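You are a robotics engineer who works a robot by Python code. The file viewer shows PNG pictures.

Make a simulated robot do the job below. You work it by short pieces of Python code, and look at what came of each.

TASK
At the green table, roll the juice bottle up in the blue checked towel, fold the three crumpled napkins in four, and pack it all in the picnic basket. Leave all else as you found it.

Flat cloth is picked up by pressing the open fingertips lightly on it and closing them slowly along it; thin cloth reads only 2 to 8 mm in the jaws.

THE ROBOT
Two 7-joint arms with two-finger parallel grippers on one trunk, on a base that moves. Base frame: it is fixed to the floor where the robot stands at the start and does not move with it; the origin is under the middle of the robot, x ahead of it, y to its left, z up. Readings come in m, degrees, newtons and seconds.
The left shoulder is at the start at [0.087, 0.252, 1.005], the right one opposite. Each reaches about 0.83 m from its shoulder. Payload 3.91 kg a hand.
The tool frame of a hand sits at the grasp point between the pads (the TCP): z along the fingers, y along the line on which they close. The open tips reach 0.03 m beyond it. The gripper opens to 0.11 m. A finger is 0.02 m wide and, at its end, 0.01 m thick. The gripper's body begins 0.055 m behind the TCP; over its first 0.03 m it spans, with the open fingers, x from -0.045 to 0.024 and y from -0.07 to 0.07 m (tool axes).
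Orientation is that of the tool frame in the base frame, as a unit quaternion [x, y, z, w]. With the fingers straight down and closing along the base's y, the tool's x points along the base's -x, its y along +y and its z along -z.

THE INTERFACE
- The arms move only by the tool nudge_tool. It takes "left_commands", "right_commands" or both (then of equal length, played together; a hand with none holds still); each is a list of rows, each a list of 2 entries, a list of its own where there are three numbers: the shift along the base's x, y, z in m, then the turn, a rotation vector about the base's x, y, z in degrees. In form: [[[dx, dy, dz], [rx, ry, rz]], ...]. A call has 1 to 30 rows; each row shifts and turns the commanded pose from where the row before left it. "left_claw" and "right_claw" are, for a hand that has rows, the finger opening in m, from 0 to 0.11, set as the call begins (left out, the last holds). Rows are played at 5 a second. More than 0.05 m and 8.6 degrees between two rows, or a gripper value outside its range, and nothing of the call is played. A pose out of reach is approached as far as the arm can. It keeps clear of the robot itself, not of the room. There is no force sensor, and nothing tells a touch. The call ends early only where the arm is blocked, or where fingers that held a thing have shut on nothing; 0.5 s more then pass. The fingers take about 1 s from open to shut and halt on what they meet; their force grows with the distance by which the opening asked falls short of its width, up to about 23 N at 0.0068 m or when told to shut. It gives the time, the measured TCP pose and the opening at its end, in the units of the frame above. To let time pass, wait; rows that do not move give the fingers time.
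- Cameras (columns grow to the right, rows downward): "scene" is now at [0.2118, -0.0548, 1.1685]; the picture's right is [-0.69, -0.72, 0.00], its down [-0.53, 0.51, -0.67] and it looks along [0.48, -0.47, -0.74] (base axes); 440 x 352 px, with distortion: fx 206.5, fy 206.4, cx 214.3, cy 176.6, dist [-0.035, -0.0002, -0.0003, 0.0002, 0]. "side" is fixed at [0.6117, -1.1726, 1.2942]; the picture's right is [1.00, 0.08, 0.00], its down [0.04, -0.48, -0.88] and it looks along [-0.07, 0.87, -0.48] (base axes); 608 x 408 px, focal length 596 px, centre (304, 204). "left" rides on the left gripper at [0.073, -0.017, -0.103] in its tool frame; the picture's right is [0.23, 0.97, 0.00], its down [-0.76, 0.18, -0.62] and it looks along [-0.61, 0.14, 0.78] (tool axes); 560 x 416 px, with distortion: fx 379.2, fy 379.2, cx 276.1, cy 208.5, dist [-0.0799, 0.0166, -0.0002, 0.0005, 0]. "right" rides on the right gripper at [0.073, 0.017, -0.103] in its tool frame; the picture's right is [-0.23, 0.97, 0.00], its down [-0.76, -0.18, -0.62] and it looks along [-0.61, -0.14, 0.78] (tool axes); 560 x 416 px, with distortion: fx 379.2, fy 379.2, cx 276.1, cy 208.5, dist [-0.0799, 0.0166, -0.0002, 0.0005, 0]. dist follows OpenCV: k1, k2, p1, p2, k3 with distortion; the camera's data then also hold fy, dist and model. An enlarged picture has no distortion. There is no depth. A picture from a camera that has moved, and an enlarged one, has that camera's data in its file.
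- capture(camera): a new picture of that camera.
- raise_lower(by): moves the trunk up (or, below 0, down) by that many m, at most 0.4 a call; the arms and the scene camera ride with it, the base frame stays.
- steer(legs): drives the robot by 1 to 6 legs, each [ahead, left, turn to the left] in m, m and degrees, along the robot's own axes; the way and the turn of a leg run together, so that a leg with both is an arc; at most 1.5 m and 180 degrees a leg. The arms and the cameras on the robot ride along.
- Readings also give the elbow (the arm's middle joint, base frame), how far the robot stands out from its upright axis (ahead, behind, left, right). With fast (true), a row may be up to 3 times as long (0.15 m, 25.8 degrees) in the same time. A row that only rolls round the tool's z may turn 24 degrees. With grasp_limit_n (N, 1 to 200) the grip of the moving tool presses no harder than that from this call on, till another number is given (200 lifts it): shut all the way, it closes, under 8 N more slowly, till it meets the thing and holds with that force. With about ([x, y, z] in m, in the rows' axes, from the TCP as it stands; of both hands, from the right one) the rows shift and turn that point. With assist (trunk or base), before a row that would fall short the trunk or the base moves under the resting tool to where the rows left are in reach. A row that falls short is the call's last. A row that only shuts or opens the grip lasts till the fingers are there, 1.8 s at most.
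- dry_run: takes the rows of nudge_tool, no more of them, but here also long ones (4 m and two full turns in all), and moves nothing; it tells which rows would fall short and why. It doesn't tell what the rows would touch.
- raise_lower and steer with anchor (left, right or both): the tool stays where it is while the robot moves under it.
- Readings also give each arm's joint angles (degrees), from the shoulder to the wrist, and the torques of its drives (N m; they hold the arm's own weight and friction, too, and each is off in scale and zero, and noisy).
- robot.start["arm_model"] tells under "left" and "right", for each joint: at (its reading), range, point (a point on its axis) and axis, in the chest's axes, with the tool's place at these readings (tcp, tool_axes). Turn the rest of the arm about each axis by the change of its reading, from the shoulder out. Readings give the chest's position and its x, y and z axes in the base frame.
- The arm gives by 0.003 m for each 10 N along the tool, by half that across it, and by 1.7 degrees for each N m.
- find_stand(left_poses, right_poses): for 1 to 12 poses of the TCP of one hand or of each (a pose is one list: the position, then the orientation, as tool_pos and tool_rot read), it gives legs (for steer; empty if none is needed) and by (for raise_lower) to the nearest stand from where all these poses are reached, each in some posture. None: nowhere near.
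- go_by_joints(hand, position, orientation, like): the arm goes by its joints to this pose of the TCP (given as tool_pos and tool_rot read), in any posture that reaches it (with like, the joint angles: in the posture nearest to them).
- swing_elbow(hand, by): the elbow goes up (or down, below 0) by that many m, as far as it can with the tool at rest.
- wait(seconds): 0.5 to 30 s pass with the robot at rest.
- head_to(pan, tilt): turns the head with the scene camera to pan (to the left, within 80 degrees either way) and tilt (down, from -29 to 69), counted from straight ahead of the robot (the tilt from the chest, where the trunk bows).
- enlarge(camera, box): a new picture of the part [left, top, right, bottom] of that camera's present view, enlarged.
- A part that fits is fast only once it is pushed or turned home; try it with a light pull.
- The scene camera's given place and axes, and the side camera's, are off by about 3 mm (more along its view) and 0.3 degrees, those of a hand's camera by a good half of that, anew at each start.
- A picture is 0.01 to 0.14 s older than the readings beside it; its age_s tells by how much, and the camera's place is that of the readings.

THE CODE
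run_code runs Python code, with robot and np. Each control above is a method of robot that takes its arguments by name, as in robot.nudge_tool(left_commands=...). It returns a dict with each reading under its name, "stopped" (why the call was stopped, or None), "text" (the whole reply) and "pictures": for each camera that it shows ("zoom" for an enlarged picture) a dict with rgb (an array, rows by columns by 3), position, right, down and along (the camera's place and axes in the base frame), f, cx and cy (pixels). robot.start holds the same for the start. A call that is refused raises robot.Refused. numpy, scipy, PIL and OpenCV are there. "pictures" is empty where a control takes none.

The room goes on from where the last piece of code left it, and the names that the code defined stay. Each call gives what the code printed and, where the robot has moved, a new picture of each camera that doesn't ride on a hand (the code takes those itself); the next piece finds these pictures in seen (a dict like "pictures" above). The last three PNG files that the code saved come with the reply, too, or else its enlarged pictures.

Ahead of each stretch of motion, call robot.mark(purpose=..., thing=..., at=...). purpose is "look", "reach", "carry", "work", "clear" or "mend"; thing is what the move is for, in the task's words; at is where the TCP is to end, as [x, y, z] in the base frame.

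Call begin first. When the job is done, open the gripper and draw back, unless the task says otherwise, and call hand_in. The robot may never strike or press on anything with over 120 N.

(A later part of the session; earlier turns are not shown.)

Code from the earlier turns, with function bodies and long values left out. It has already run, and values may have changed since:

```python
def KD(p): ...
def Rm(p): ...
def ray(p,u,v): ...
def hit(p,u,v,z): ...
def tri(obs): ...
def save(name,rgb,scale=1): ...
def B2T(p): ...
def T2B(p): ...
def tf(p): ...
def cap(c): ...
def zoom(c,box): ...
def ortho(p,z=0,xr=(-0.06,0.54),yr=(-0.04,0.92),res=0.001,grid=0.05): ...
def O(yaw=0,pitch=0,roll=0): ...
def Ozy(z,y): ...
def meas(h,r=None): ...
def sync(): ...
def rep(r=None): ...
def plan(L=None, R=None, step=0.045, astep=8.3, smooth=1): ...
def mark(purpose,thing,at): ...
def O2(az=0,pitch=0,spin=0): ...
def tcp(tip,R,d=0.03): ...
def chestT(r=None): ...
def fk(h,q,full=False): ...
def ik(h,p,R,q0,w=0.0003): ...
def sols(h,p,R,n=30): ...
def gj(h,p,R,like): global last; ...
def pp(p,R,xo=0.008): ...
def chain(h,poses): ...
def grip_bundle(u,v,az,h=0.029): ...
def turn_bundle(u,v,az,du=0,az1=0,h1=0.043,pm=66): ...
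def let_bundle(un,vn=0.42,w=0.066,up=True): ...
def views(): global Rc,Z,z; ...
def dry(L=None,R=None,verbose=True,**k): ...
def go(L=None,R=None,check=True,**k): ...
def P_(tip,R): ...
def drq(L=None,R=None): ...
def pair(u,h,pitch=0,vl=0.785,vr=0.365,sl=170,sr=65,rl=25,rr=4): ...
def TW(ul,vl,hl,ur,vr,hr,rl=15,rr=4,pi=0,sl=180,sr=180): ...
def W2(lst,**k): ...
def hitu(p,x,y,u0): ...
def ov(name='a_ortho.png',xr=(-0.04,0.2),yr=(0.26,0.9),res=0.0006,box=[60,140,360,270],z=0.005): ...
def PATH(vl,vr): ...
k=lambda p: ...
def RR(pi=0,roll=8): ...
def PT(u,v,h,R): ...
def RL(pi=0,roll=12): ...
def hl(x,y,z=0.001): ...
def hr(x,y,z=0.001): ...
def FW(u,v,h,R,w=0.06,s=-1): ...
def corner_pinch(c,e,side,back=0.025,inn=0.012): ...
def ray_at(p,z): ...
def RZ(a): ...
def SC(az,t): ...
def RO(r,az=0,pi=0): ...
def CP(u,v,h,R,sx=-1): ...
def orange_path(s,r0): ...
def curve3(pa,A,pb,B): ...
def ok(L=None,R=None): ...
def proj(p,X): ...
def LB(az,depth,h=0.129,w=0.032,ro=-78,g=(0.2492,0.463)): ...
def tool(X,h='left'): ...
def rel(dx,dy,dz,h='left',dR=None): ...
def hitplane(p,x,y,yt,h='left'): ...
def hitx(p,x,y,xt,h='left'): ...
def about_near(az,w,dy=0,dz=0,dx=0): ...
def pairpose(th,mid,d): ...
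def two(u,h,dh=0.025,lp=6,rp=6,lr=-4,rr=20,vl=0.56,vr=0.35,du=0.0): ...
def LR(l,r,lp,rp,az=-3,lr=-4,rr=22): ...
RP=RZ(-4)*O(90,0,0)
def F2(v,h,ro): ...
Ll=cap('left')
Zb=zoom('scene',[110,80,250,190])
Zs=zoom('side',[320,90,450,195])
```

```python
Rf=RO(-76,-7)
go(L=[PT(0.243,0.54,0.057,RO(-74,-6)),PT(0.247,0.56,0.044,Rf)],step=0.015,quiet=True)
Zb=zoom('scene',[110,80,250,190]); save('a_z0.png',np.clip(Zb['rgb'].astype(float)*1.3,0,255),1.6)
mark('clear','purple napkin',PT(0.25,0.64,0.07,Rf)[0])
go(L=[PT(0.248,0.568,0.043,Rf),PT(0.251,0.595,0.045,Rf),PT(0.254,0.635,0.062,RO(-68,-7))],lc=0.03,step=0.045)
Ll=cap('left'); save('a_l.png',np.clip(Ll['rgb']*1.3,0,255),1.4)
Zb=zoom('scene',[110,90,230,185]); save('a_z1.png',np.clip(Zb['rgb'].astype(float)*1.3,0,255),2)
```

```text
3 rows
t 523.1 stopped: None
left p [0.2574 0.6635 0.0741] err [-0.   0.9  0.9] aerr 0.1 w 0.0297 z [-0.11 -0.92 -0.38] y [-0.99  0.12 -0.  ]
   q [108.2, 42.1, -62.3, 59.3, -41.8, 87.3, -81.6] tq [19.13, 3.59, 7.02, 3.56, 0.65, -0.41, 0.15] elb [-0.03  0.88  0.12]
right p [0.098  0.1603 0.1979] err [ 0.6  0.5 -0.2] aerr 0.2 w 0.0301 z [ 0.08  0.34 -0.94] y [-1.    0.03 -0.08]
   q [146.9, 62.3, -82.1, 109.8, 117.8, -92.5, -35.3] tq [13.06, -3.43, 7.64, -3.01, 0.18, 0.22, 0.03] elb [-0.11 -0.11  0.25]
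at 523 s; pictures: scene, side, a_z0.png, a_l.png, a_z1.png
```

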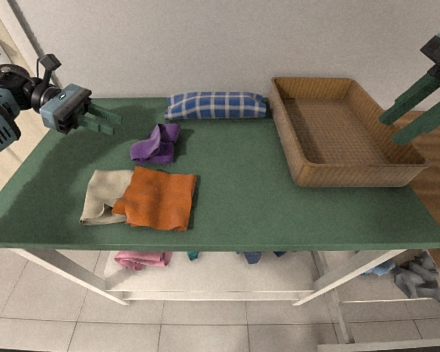

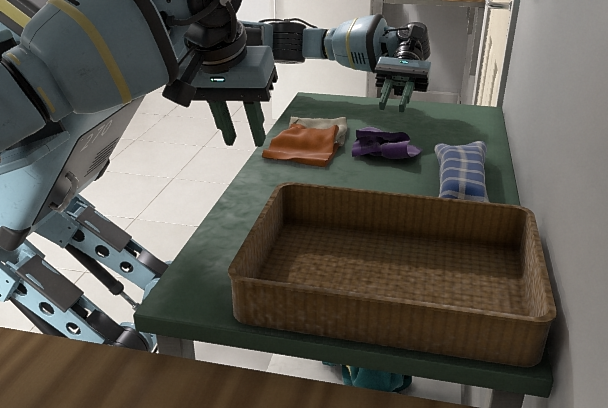

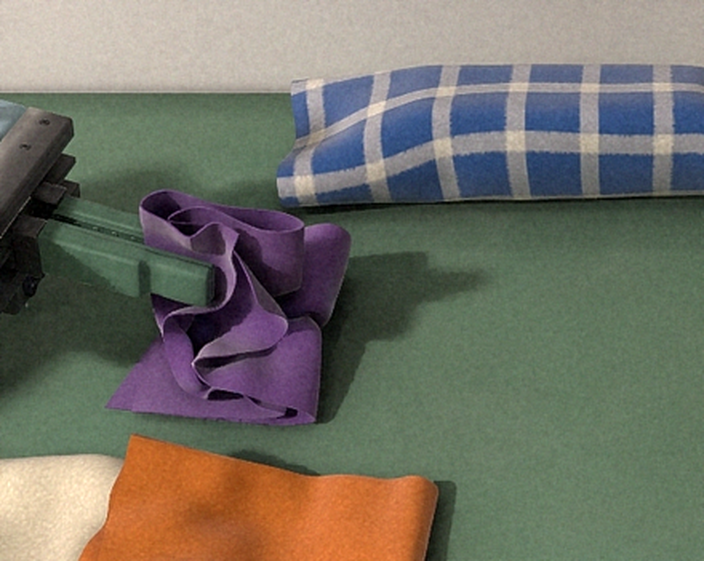

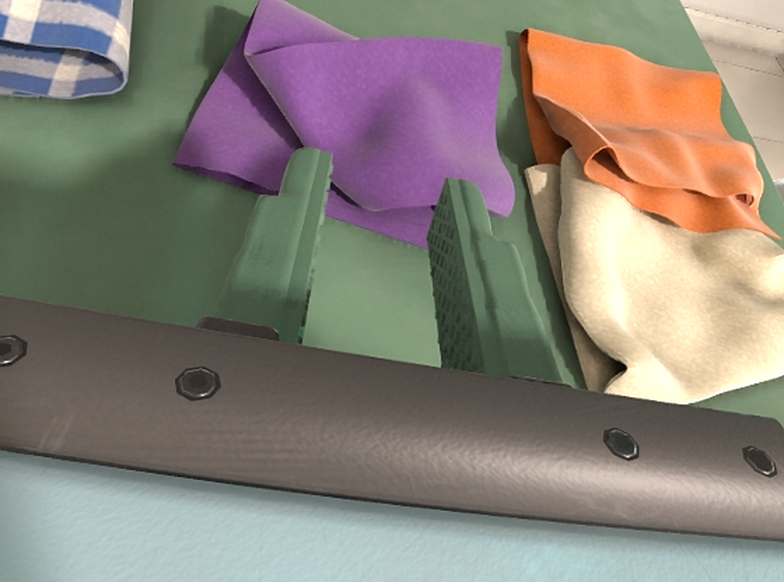

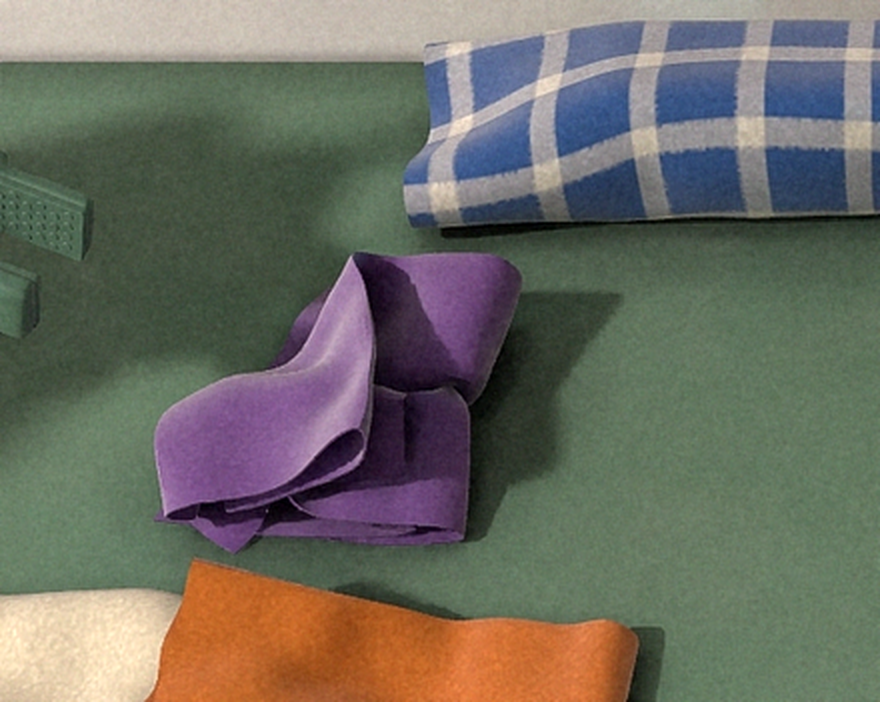

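```python
Zs=zoom('side',[335,110,440,175]); save('a_z2.png',np.clip(Zs['rgb'].astype(float)*1.9,0,255),1.7)
Zb=zoom('scene',[122,115,192,172]); save('a_z1.png',np.clip(Zb['rgb'].astype(float)*1.5,0,255),2.2)
Zl=zoom('left',[110,0,390,200]); save('a_l.png',np.clip(Zl['rgb']*1.3,0,255),1.6)
```

```text
at 523 s; pictures: a_z2.png, a_z1.png, a_l.png
```

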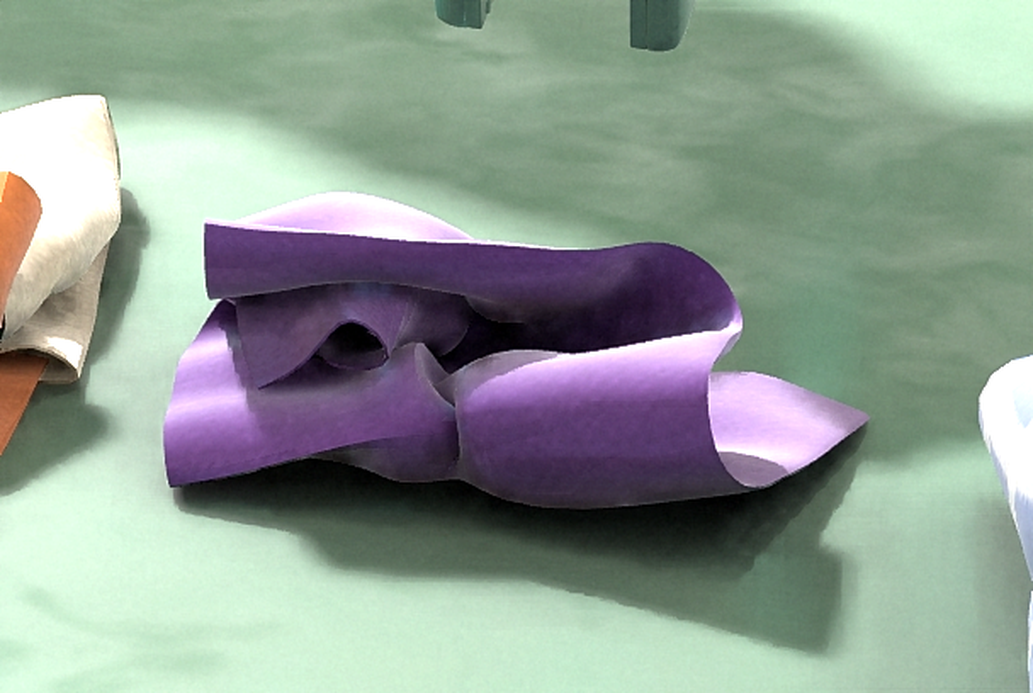

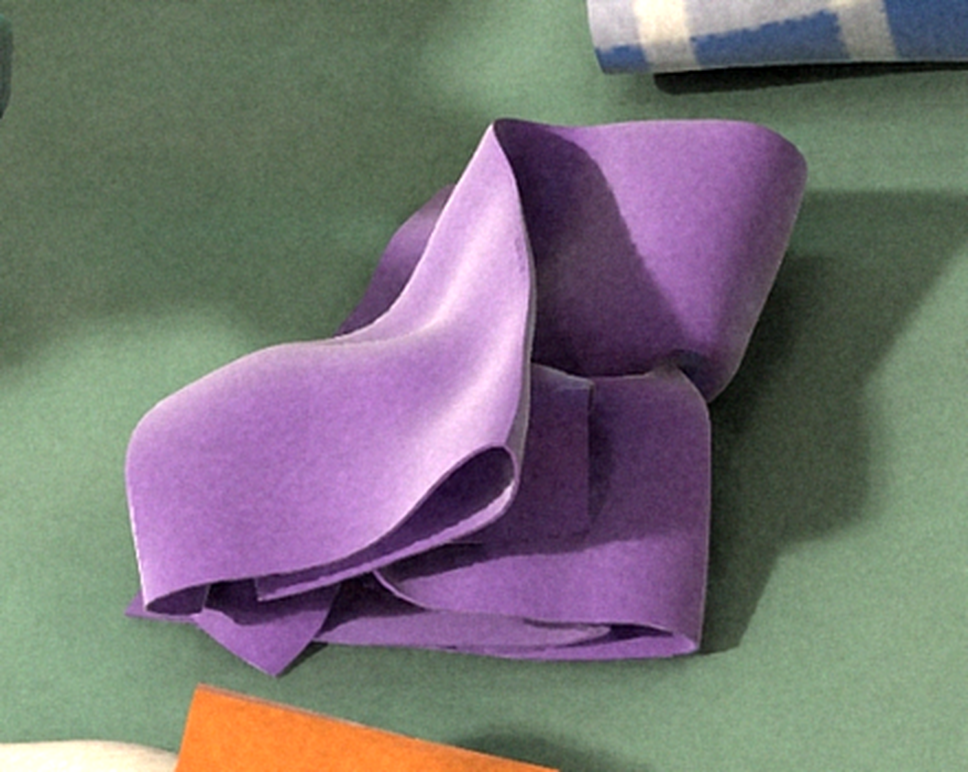

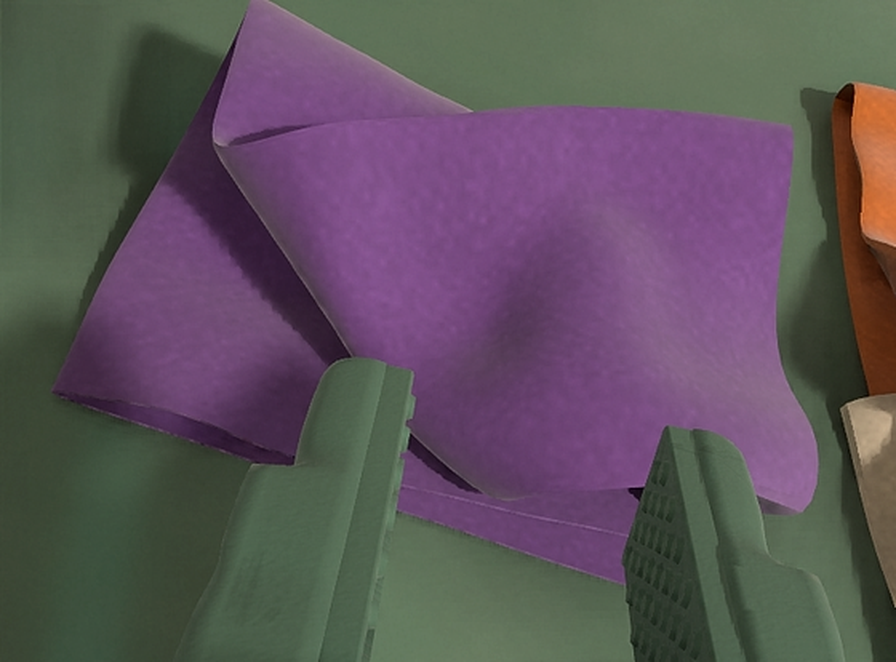

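```python
print('F',tri([(Zs,205/1.7,222/1.7),(Zl,795/1.6,128/1.6)]),tri([(Zb,510/2.2,450/2.2),(Zl,795/1.6,128/1.6)]))
print('K',tri([(Zs,742/1.7,325/1.7),(Zl,215/1.6,143/1.6)]),tri([(Zb,495/2.2,122/2.2),(Zl,215/1.6,143/1.6)]))
print('roof edge'); curve3(Zl,np.array([(700,115),(570,106),(430,116),(320,125)])/1.6,Zs,np.array([(205,222),(350,232),(480,242),(600,246),(660,242),(720,275),(742,325)])/1.7)
print('far apex top',tri([(Zs,710/1.7,375/1.7),(Zl,255/1.6,0/1.6)]),tri([(Zb,800/2.2,155/2.2),(Zs,710/1.7,375/1.7)]))
print('D?',tri([(Zb,587/2.2,535/2.2),(Zs,258/1.7,388/1.7)]))
print('dent',tri([(Zb,690/2.2,375/2.2),(Zs,455/1.7,405/1.7)]))
print('far-left corner',hit(Zl,52/1.6,392/1.6,0.003).round(4),'A',hit(Zb,278/2.2,675/2.2,0.004).round(4),'crease end',tri([(Zl,803/1.6,512/1.6),(Zb,148/2.2,608/2.2)]))
```

```text
F (array([0.1981, 0.5382, 0.0533]), array([0.0002, 0.0002])) (array([0.1941, 0.5395, 0.05  ]), array([0.0049, 0.0049]))
K (array([0.302 , 0.547 , 0.0375]), array([0., 0.])) (array([0.2962, 0.5619, 0.042 ]), array([0.0072, 0.0072]))
roof edge
[0.2167 0.539  0.0532] [0.0001 0.0001]
[0.241  0.5415 0.0523] [0. 0.]
[0.2656 0.5481 0.0505] [0. 0.]
[0.284  0.5545 0.0501] [0. 0.]
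far apex top (array([0.2979, 0.5108, 0.0417]), array([0.0001, 0.0001])) (array([0.2946, 0.5118, 0.0354]), array([0.0064, 0.0064]))
D? (array([0.2082, 0.54  , 0.0162]), array([0.0028, 0.0028]))
dent (array([0.2471, 0.5275, 0.0202]), array([0.0043, 0.0043]))
far-left corner [0.329  0.5778 0.003 ] A [0.1831 0.5893 0.004 ] crease end (array([0.1884, 0.6042, 0.0187]), array([0.0047, 0.0047]))
at 523 s; pictures: none, as the robot has not moved
```

```python
RS=O(90,0,48); RS2=RZ(-12)*O(90,0,48)
Rw=[PT(0.16,0.33,0.15,O(90,3,32)),PT(0.215,0.46,0.08,RS),PT(0.222,0.51,0.046,RS),PT(0.222,0.536,0.030,RS),PT(0.222,0.553,0.030,RS)]
Rw2=[PT(0.233,0.566,0.052,RS),PT(0.26,0.578,0.066,RS2),PT(0.292,0.586,0.058,RS2)]
Lw=[PT(0.254,0.66,0.085,RO(-62,-5)),PT(0.25,0.69,0.11,RO(-55,-3))]
print(ok(R=Rw+Rw2))
mark('mend','purple napkin',Rw2[-1][0])
go(R=Rw,L=Lw+[Lw[-1]]*3,rc=0.0,step=[0.045,0.045,0.03,0.018,0.012])
Zb=zoom('scene',[110,90,230,185]); save('a_z1.png',np.clip(Zb['rgb'].astype(float)*1.3,0,255),1.8)
Rr=cap('right'); save('a_r.png',np.clip(Rr['rgb']*1.5,0,255),1.4)
```

```text
True
15 rows
t 526.6 stopped: None
left p [0.2507 0.7145 0.1279] err [-0.6 -0.   0.7] aerr 0.3 w 0.0297 z [-0.04 -0.82 -0.58] y [-1.    0.05 -0.  ]
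   q [118.0, 47.9, -64.9, 63.2, -49.9, 91.1, -72.7] tq [18.77, 2.03, 7.51, 2.37, 0.56, -0.41, 0.04] elb [-0.04  0.9   0.17]
right p [0.2234 0.5317 0.0497] err [ 1.4  1.  -0.4] aerr 0.2 w 0.0 z [-0.    0.74 -0.67] y [-1.  0.  0.]
   q [121.3, 11.3, -84.5, 72.9, 111.5, -52.4, -37.2] tq [20.55, 0.07, 8.52, 0.35, 0.34, 0.62, 0.1] elb [0.05 0.14 0.16]
at 527 s; pictures: scene, side, a_z1.png, a_r.png
```

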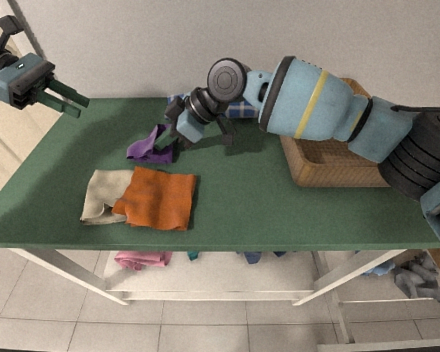

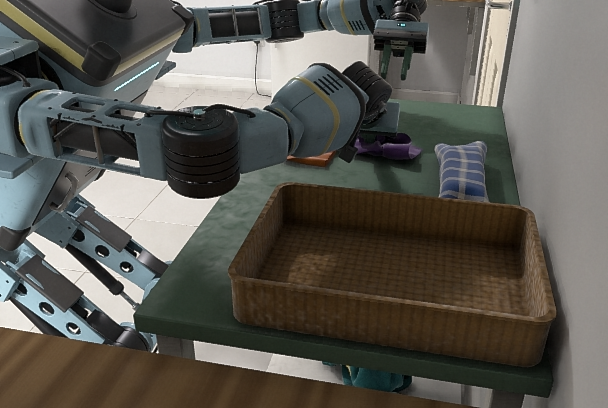

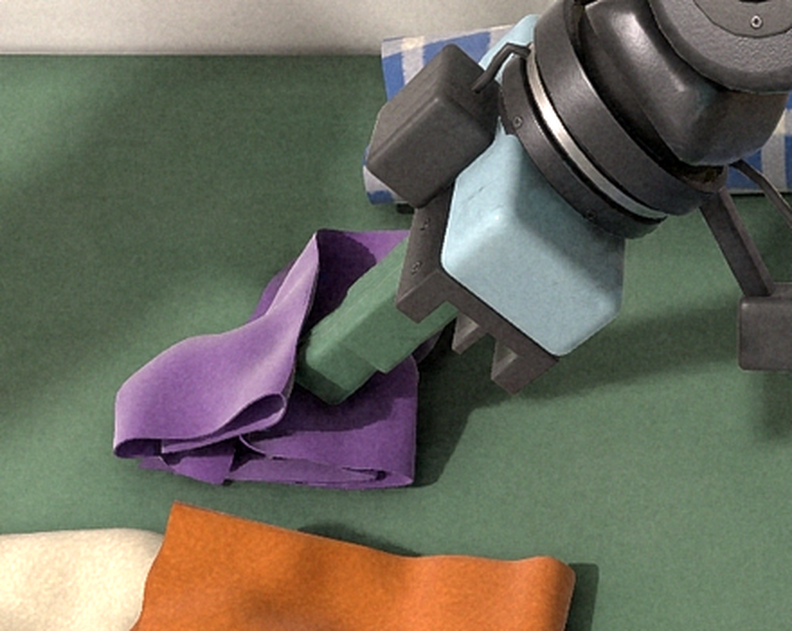

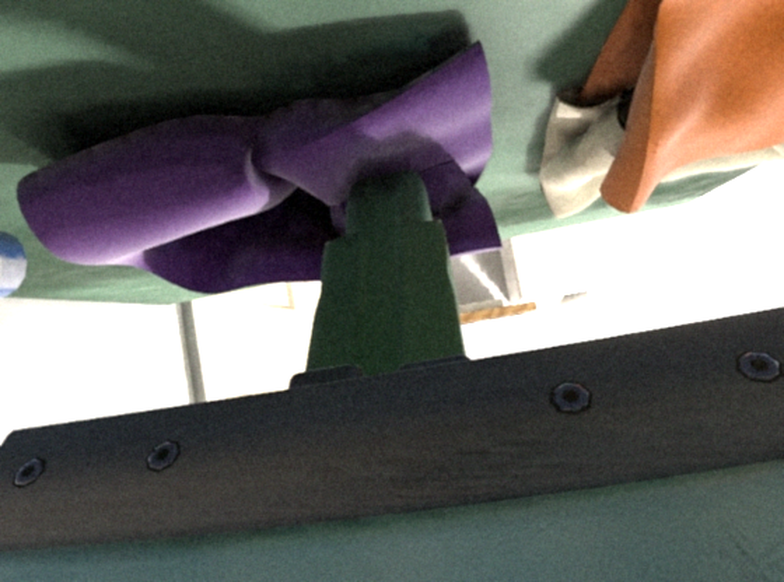

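```python
Zb=zoom('scene',[118,115,188,172]); save('a_z1.png',np.clip(Zb['rgb'].astype(float)*1.5,0,255),2.0)
Zl=zoom('left',[150,20,400,200]); save('a_l.png',np.clip(Zl['rgb']*1.3,0,255),1.6)
Zr=zoom('right',[90,20,380,230]); save('a_r.png',np.clip(Zr['rgb']*1.8,0,255),1.6)
```

```text
at 527 s; pictures: a_z1.png, a_l.png, a_r.png
```

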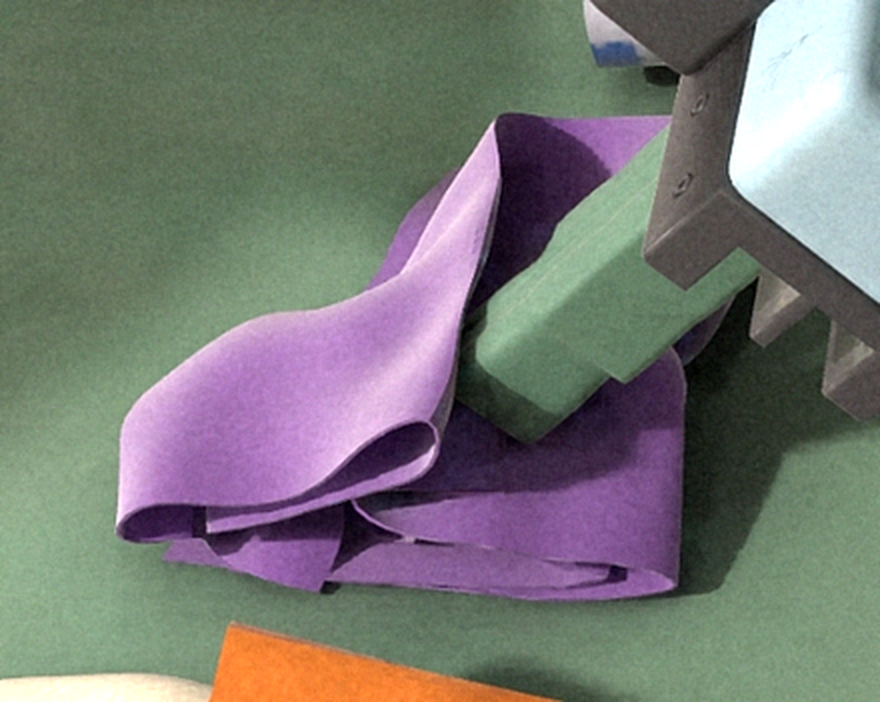

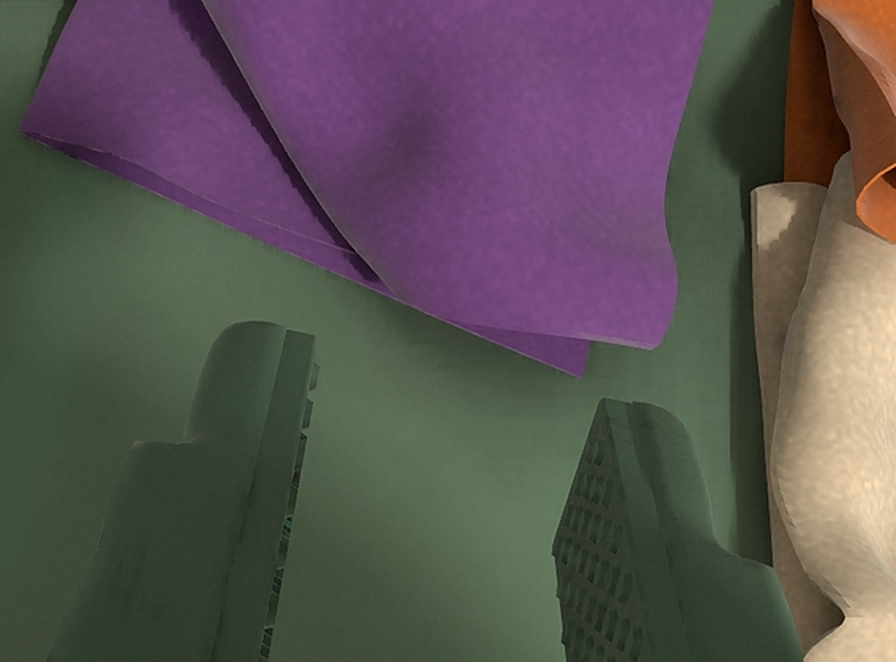

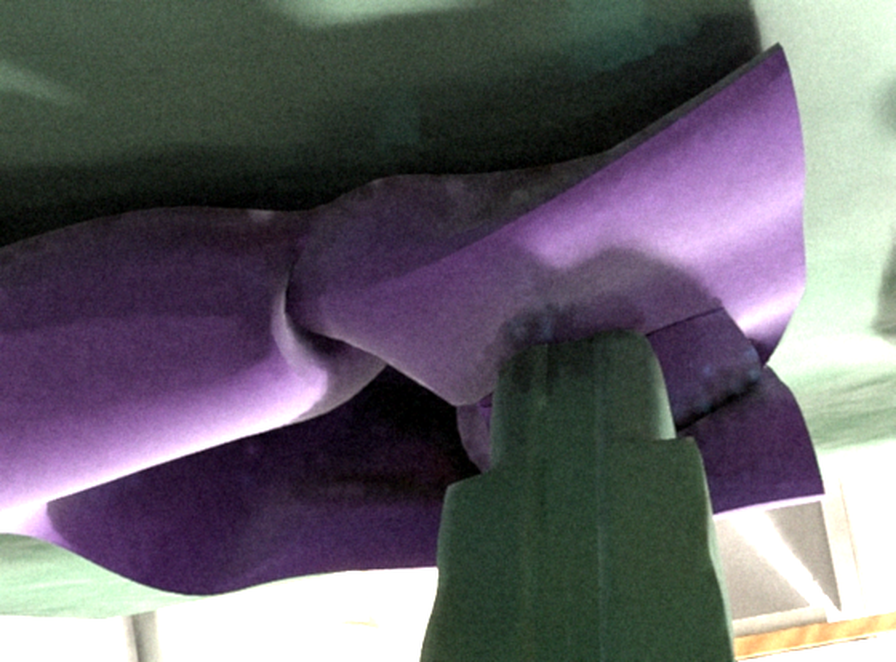

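```python
RS=O(90,0,53)
Rw=[PT(0.235,0.551,0.027,RS),PT(0.251,0.557,0.027,RS),PT(0.252,0.569,0.031,RS),PT(0.256,0.575,0.05,RS)]
print(ok(R=Rw))
go(R=Rw,step=0.012)
Zb=zoom('scene',[110,100,200,180]); save('a_z1.png',np.clip(Zb['rgb'].astype(float)*1.4,0,255),1.8)
Ll=cap('left'); save('a_l.png',np.clip(Ll['rgb']*1.3,0,255),1.4)
```

```text
True
8 rows
t 528.5 stopped: None
left p [0.2506 0.7145 0.1279] err [-0.7 -0.   0.7] aerr 0.3 w 0.0297 z [-0.04 -0.82 -0.58] y [-1.    0.05 -0.  ]
   q [117.9, 47.9, -64.9, 63.2, -49.9, 91.0, -72.7] tq [18.67, 2.31, 7.32, 2.4, 0.59, -0.46, 0.12] elb [-0.04  0.9   0.17]
right p [0.2578 0.552  0.0674] err [ 1.8  0.9 -0.7] aerr 0.4 w 0.0 z [-0.   0.8 -0.6] y [-1.   -0.    0.01]
   q [119.8, 5.0, -79.4, 59.2, 115.8, -55.0, -46.6] tq [20.86, -0.52, 7.81, 0.66, 0.48, 0.6, 0.03] elb [0.05 0.17 0.16]
at 529 s; pictures: scene, side, a_z1.png, a_l.png
```

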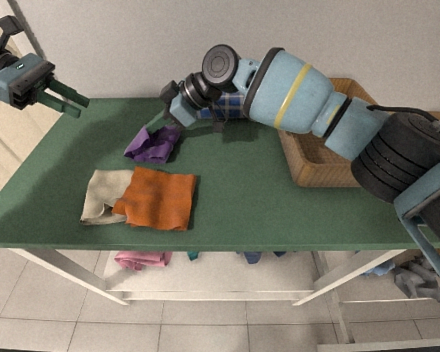

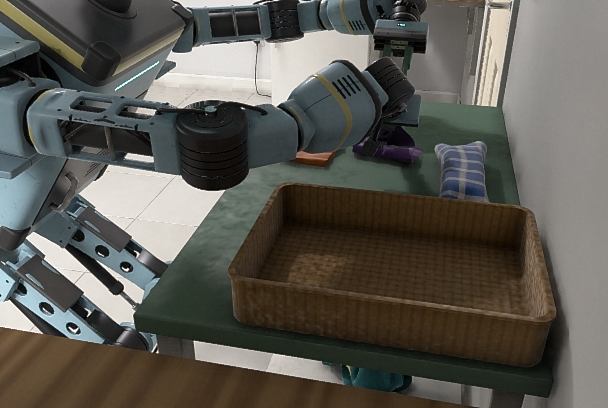

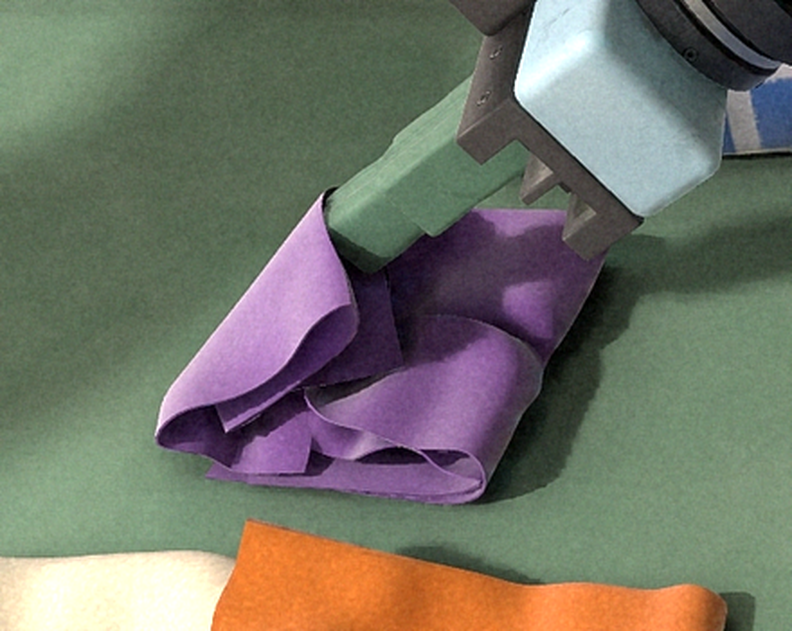

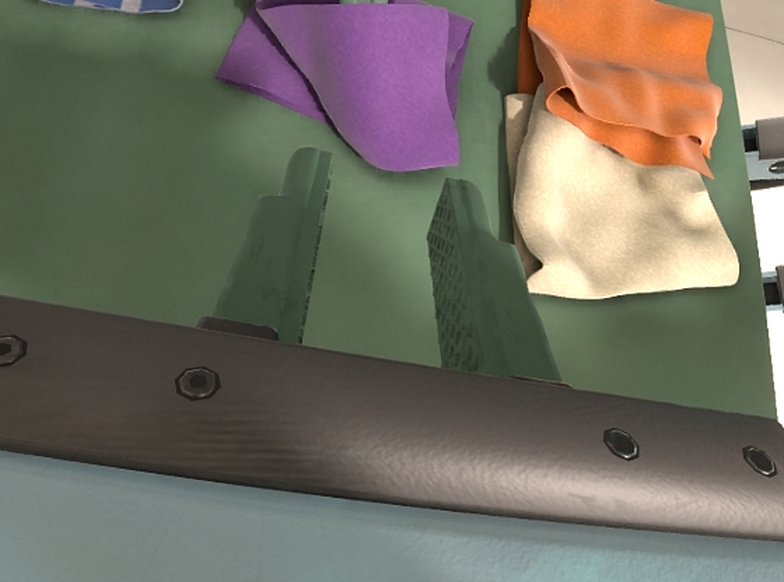

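```python
Rw=[PT(0.252,0.545,0.068,RS),PT(0.22,0.44,0.12,O(90,0,42)),PT(0.16,0.30,0.15,O(90,3,30))]
Lw=[PT(0.245,0.68,0.12,O(100,3,-42)),PT(0.225,0.62,0.13,O(140,8,-18)),PT(0.205,0.575,0.11,O(180,10,-4))]
print(ok(Lw,Rw))
mark('mend','purple napkin',Lw[-1][0])
go(L=Lw,R=Rw,lc=0.04)
Zb=zoom('scene',[110,100,200,180]); save('a_z1.png',np.clip(Zb['rgb'].astype(float)*1.4,0,255),1.8)
Ll=cap('left'); save('a_l.png',np.clip(Ll['rgb']*1.3,0,255),1.6)
Zs=zoom('side',[335,100,440,175]); save('a_z2.png',np.clip(Zs['rgb'].astype(float)*1.9,0,255),1.6)
```

```text
True
14 rows
t 531.8 stopped: None
left p [0.1987 0.5771 0.1398] err [-1.1  0.   0.3] aerr 0.3 w 0.0398 z [ 0.17 -0.07 -0.98] y [ 0.   -1.    0.07]
   q [143.8, 34.7, -90.9, 94.7, -80.9, 90.0, 60.8] tq [17.99, -0.28, 7.64, -0.94, -0.42, -0.24, 0.15] elb [-0.01  0.84  0.28]
right p [0.1592 0.2857 0.1765] err [0.8 0.7 0.6] aerr 0.3 w 0.0 z [ 0.05  0.5  -0.87] y [-1.    0.03 -0.05]
   q [140.4, 44.9, -83.1, 100.0, 116.7, -78.0, -30.9] tq [15.96, -0.52, 8.08, -2.12, 0.17, 0.29, 0.09] elb [-0.03 -0.04  0.25]
at 532 s; pictures: scene, side, a_z1.png, a_l.png, a_z2.png
```

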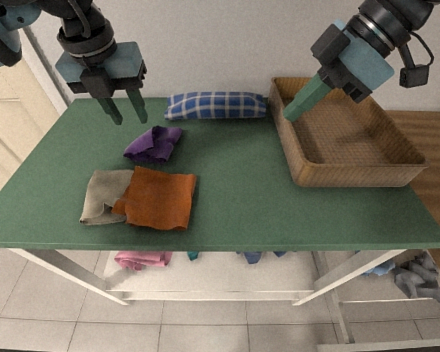

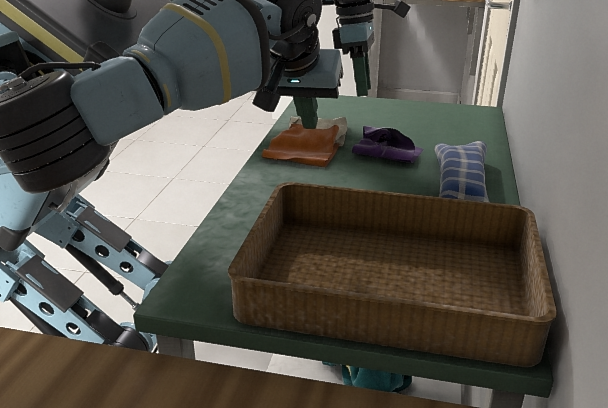

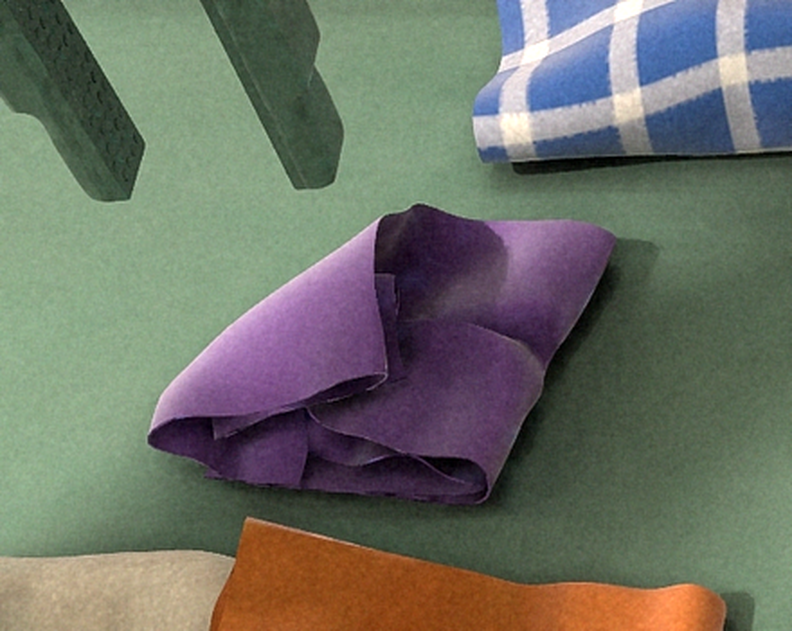

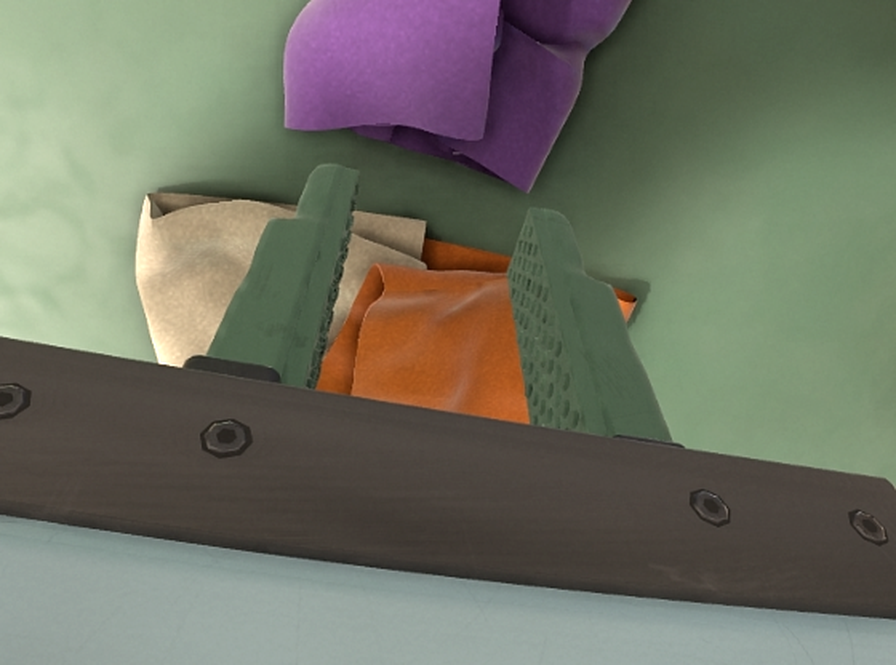

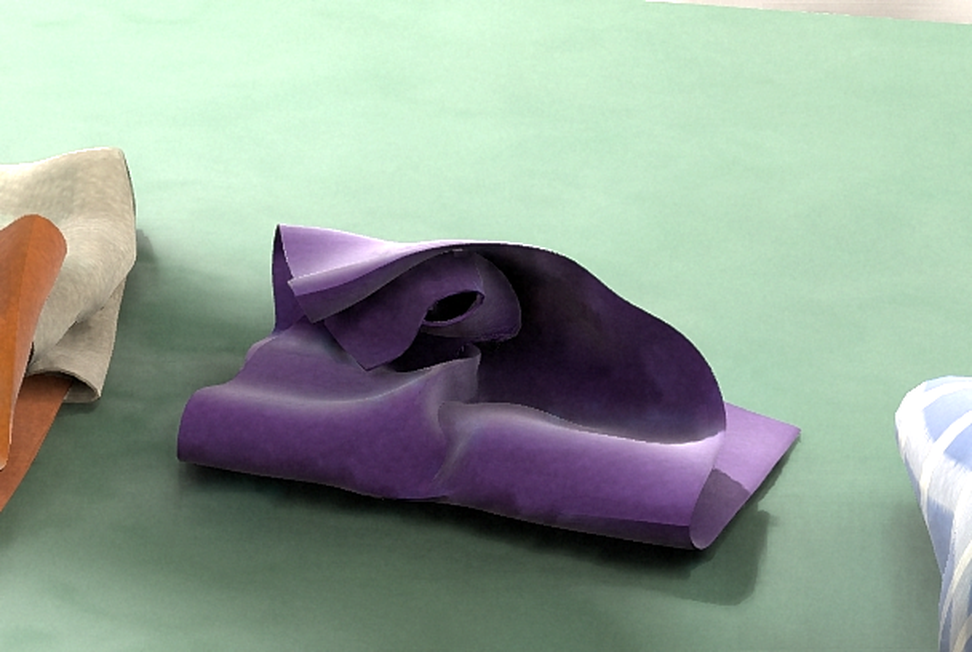

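```python
Zl=zoom('left',[160,0,400,140]); save('a_l.png',np.clip(Zl['rgb']*1.4,0,255),1.7)
Zb=zoom('scene',[120,118,186,170]); save('a_z1.png',np.clip(Zb['rgb'].astype(float)*1.7,0,255),2.2)
print('F',tri([(Ll,484/1.6,141/1.6),(Zs,289/1.6,282/1.6)]),tri([(Ll,484/1.6,141/1.6),(Zs,305/1.6,318/1.6)]))
print('R',tri([(Ll,286/1.6,127/1.6),(Zs,278/1.6,226/1.6)]))
print('near apex',tri([(Ll,528/1.6,191/1.6),(Zs,178/1.6,440/1.6)]))
print('dent',tri([(Ll,583/1.6,52/1.6),(Zs,445/1.6,420/1.6)]))
print('far-left',hit(Zs,800/1.6,431/1.6,0.003).round(4),'far apex',hit(Zs,700/1.6,548/1.6,0.003).round(4))
```

```text
F (array([0.2147, 0.5558, 0.0423]), array([0.001, 0.001])) (array([0.2161, 0.5544, 0.035 ]), array([0.0017, 0.0017]))
R (array([0.2035, 0.6237, 0.029 ]), array([0.0004, 0.0004]))
near apex (array([0.1947, 0.5267, 0.0147]), array([0.0005, 0.0005]))
dent (array([0.2517, 0.5254, 0.0256]), array([0.0008, 0.0008]))
far-left [0.3281 0.5892 0.003 ] far apex [0.3097 0.5202 0.003 ]
at 532 s; pictures: a_l.png, a_z1.png
```

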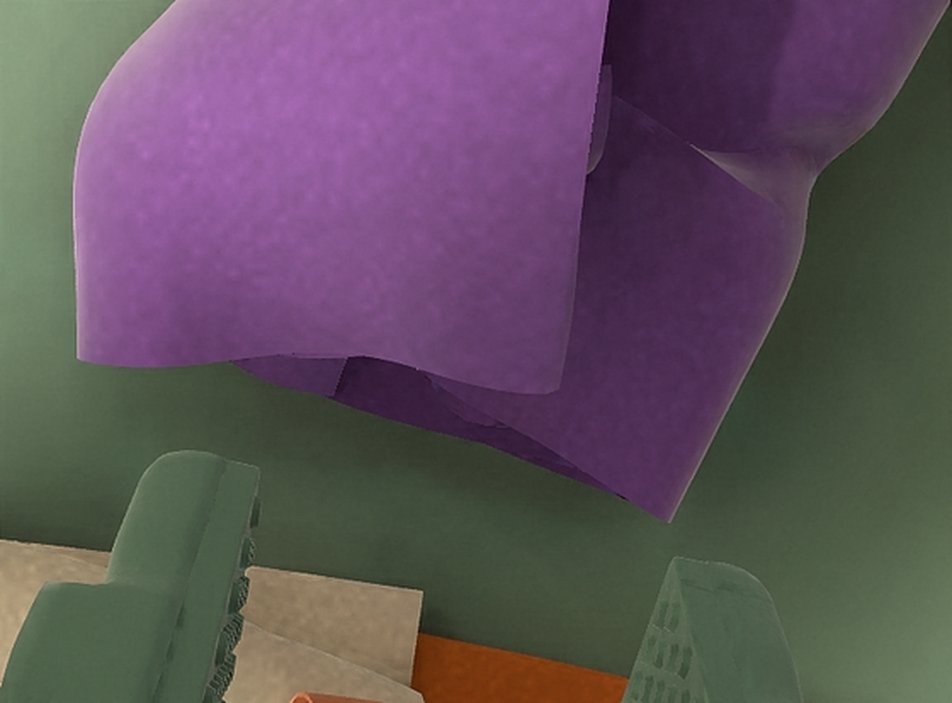

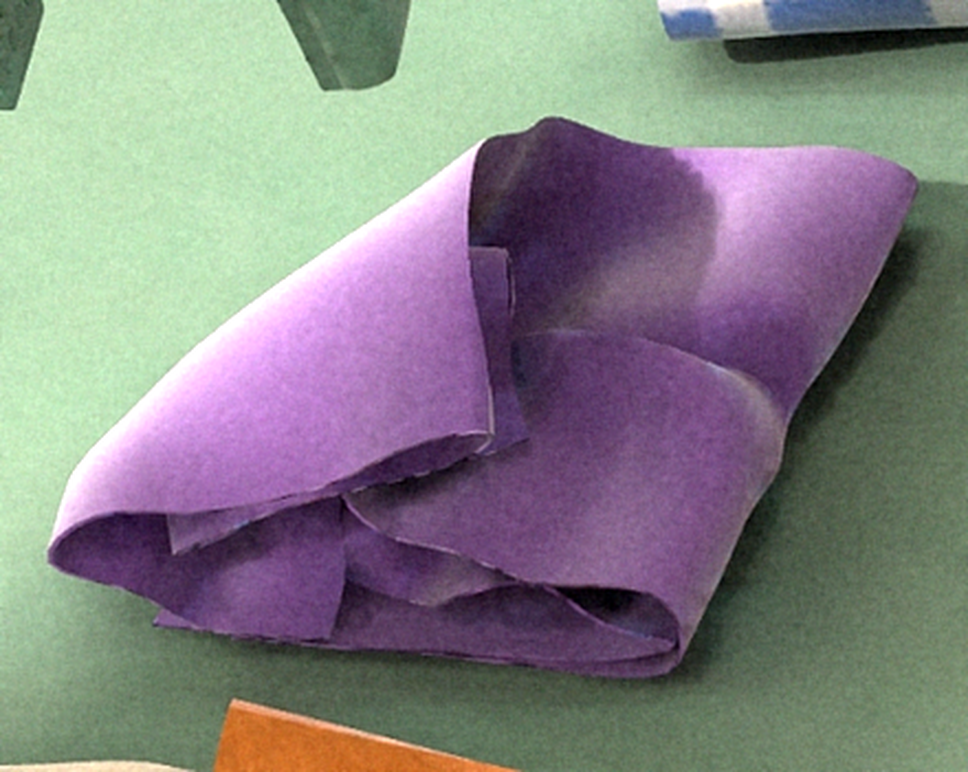

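```python
edgeL=np.array([(78,358),(150,367),(230,360),(290,354),(360,355),(450,380),(520,392),(558,390)])/1.7
print('layer3'); E3=curve3(Zb,np.array([(480,432),(420,440),(350,478),(290,497),(200,512),(110,512)])/2.2,Zl,edgeL)
print('layer4'); E4=curve3(Zb,np.array([(480,452),(400,480),(320,497),(240,522),(178,551)])/2.2,Zl,edgeL)
print('check F',tri([(Zb,490/2.2,435/2.2),(Zl,558/1.7,390/1.7)]))
print('A corner',tri([(Zb,333/2.2,638/2.2),(Zl,333/1.7,397/1.7)]))
print('D corner',tri([(Zb,527/2.2,438/2.2),(Zs,365/1.6,370/1.6)]))
print('near loop top',tri([(Zb,347/2.2,497/2.2),(Zl,418/1.7,368/1.7)]))
for x,y in [(203,686),(233,700)]: print(hit(Zb,x/2.2,y/2.2,0.035).round(3))
```

```text
layer3
[0.2126 0.5637 0.031 ] [0. 0.]
[0.2123 0.5735 0.0295] [0.0001 0.0001]
[0.2112 0.5859 0.0226] [0. 0.]
[0.2088 0.5953 0.0207] [0.0001 0.0001]
[0.2049 0.6084 0.0212] [0.0001 0.0001]
[0.2029 0.6213 0.0231] [0.0001 0.0001]
layer4
[0.212  0.5645 0.0274] [0.0001 0.0001]
[0.2113 0.5782 0.0221] [0.0001 0.0001]
[0.2097 0.5909 0.02  ] [0. 0.]
[0.2058 0.6032 0.0182] [0. 0.]
[0.2023 0.613  0.0152] [0.0001 0.0001]
check F (array([0.2128, 0.5582, 0.0323]), array([0.0039, 0.0039]))
A corner (array([0.1987, 0.5881, 0.0008]), array([0.0034, 0.0034]))
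D corner (array([0.2296, 0.5636, 0.0175]), array([0.0025, 0.0025]))
near loop top (array([0.2091, 0.58  , 0.0231]), array([0.0058, 0.0058]))
[0.155 0.591 0.035]
[0.152 0.586 0.035]
at 532 s; pictures: none, as the robot has not moved
```

```python
RG=O(180,0,-2)
mark('mend','purple napkin',PT(0.237,0.588,0.019,RG)[0])
go(L=[PT(0.228,0.586,0.07,O(180,4,-3)),PT(0.237,0.588,0.019,RG)],lc=0.088,step=0.025,quiet=True)
go(L=[None],lc=0.0,grasp_limit_n=4)
Zb=zoom('scene',[105,100,205,180]); save('a_z0.png',np.clip(Zb['rgb'].astype(float)*1.4,0,255),1.6)
go(L=[PT(0.238,0.578,0.045,RG),PT(0.24,0.55,0.07,RG)],step=0.02)
Zb=zoom('scene',[105,90,215,180]); save('a_z1.png',np.clip(Zb['rgb'].astype(float)*1.4,0,255),1.8)
Zs=zoom('side',[335,90,440,175]); save('a_z2.png',np.clip(Zs['rgb'].astype(float)*1.9,0,255),1.4)
```

```text
1 rows
t 538.5 stopped: None
left p [0.2364 0.589  0.0488] err [-0.6 -0.1 -0.2] aerr 0.3 w 0.0126 z [-0.   -0.03 -1.  ] y [ 0.   -1.    0.03]
   q [134.3, 29.5, -94.4, 80.4, -81.3, 89.9, 50.8] tq [19.72, 0.26, 7.73, 0.31, -0.29, -0.2, 0.05] elb [0.02 0.81 0.23]
right p [0.1591 0.286  0.1762] err [0.7 1.  0.3] aerr 0.3 w 0.0 z [ 0.05  0.5  -0.87] y [-1.    0.03 -0.05]
   q [140.4, 44.8, -83.1, 99.9, 116.7, -78.0, -30.9] tq [15.93, -1.34, 8.35, -2.33, 0.28, 0.42, 0.06] elb [-0.03 -0.04  0.25]
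4 rows
t 540.0 stopped: None
left p [0.2397 0.5516 0.1004] err [-0.3  0.5  0.4] aerr 0.4 w 0.0124 z [-0.   -0.03 -1.  ] y [ 0.   -1.    0.03]
   q [139.4, 23.0, -93.8, 74.6, -77.0, 93.6, 51.9] tq [19.46, 1.28, 7.31, 0.53, -0.05, -0.23, 0.08] elb [0.03 0.78 0.26]
right p [0.1593 0.286  0.1756] err [ 0.9  1.  -0.3] aerr 0.3 w 0.0 z [ 0.05  0.5  -0.87] y [-1.    0.03 -0.05]
   q [140.5, 44.8, -83.0, 99.9, 116.8, -78.1, -30.9] tq [16.5, -1.76, 8.94, -2.4, 0.37, 0.36, 0.11] elb [-0.03 -0.04  0.25]
at 540 s; pictures: scene, side, a_z0.png, a_z1.png, a_z2.png
```

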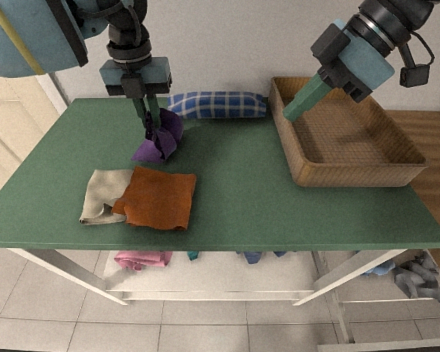

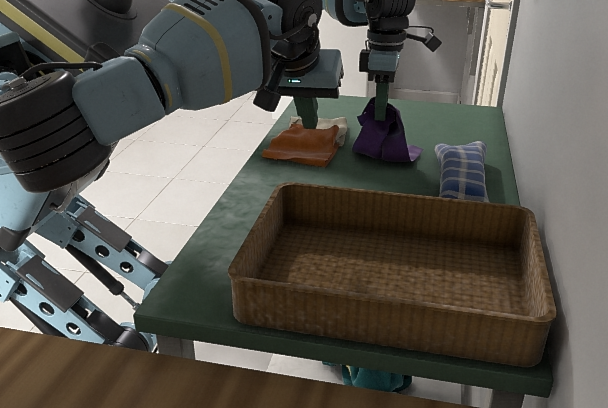

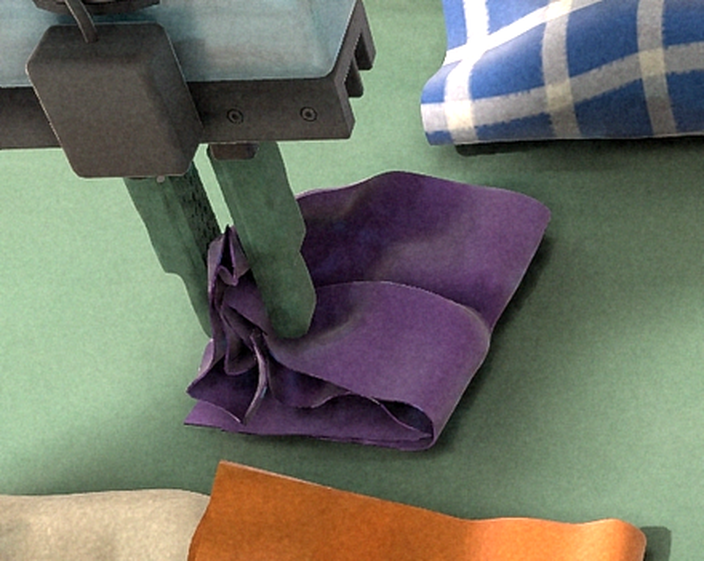

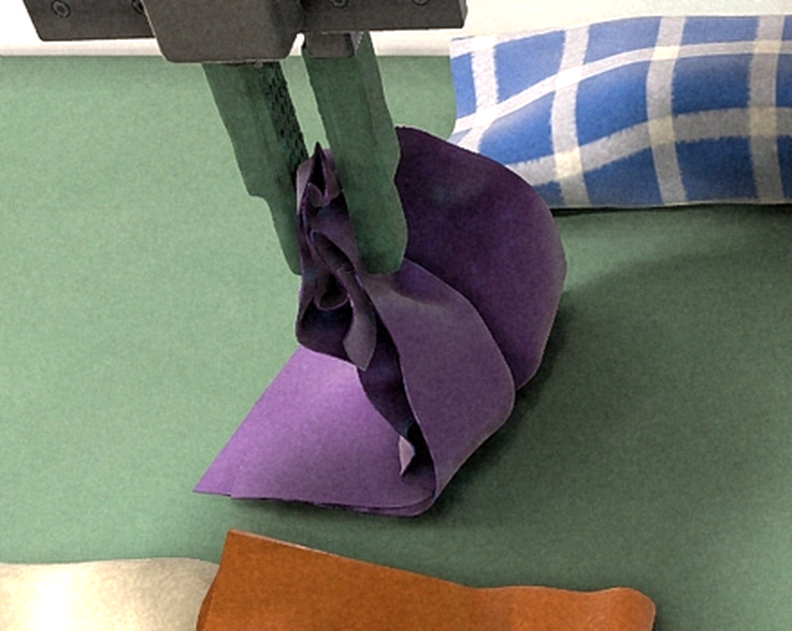

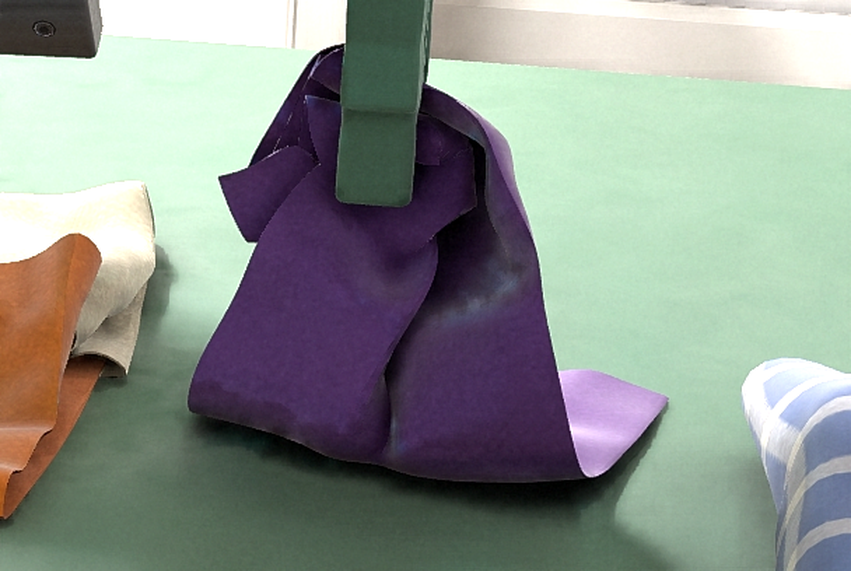

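```python
mark('mend','purple napkin',PT(0.232,0.43,0.02,RG)[0])
go(L=[PT(0.238,0.505,0.075,RG),PT(0.234,0.46,0.05,RG),PT(0.231,0.432,0.022,RG)],step=0.025,quiet=True)
go(L=[PT(0.229,0.415,0.022,RG),PT(0.228,0.405,0.035,RG),PT(0.232,0.43,0.085,O(165,0,-4)),PT(0.24,0.50,0.10,O(130,0,-6)),PT(0.25,0.57,0.07,RZ(-10)*O(90,0,-3))],lc=0.055,step=0.035)
Zb=zoom('scene',[110,90,270,190]); save('a_z1.png',np.clip(Zb['rgb'].astype(float)*1.3,0,255),2.2)
Ll=cap('left'); save('a_l.png',np.clip(Ll['rgb']*1.3,0,255),1.5)
Zs=zoom('side',[320,100,450,195]); save('a_z2.png',np.clip(Zs['rgb'].astype(float)*1.7,0,255),1.4)
```

```text
16 rows
t 545.6 stopped: None
left p [0.2498 0.572  0.0999] err [-0.5  0.4 -0.1] aerr 0.3 w 0.0545 z [-0.01 -0.05 -1.  ] y [-0.98  0.18 -0.  ]
   q [134.8, 24.7, -86.8, 72.6, -81.9, 97.5, -51.4] tq [20.73, 1.12, 8.2, 1.07, -0.03, -0.21, 0.13] elb [0.03 0.79 0.24]
right p [0.1593 0.2859 0.176 ] err [0.9 0.9 0.1] aerr 0.3 w 0.0 z [ 0.05  0.5  -0.87] y [-1.    0.03 -0.05]
   q [140.4, 44.8, -83.1, 100.0, 116.7, -78.0, -30.9] tq [16.19, -1.34, 8.41, -2.48, 0.24, 0.37, 0.05] elb [-0.03 -0.04  0.25]
at 546 s; pictures: scene, side, a_z1.png, a_l.png, a_z2.png
```

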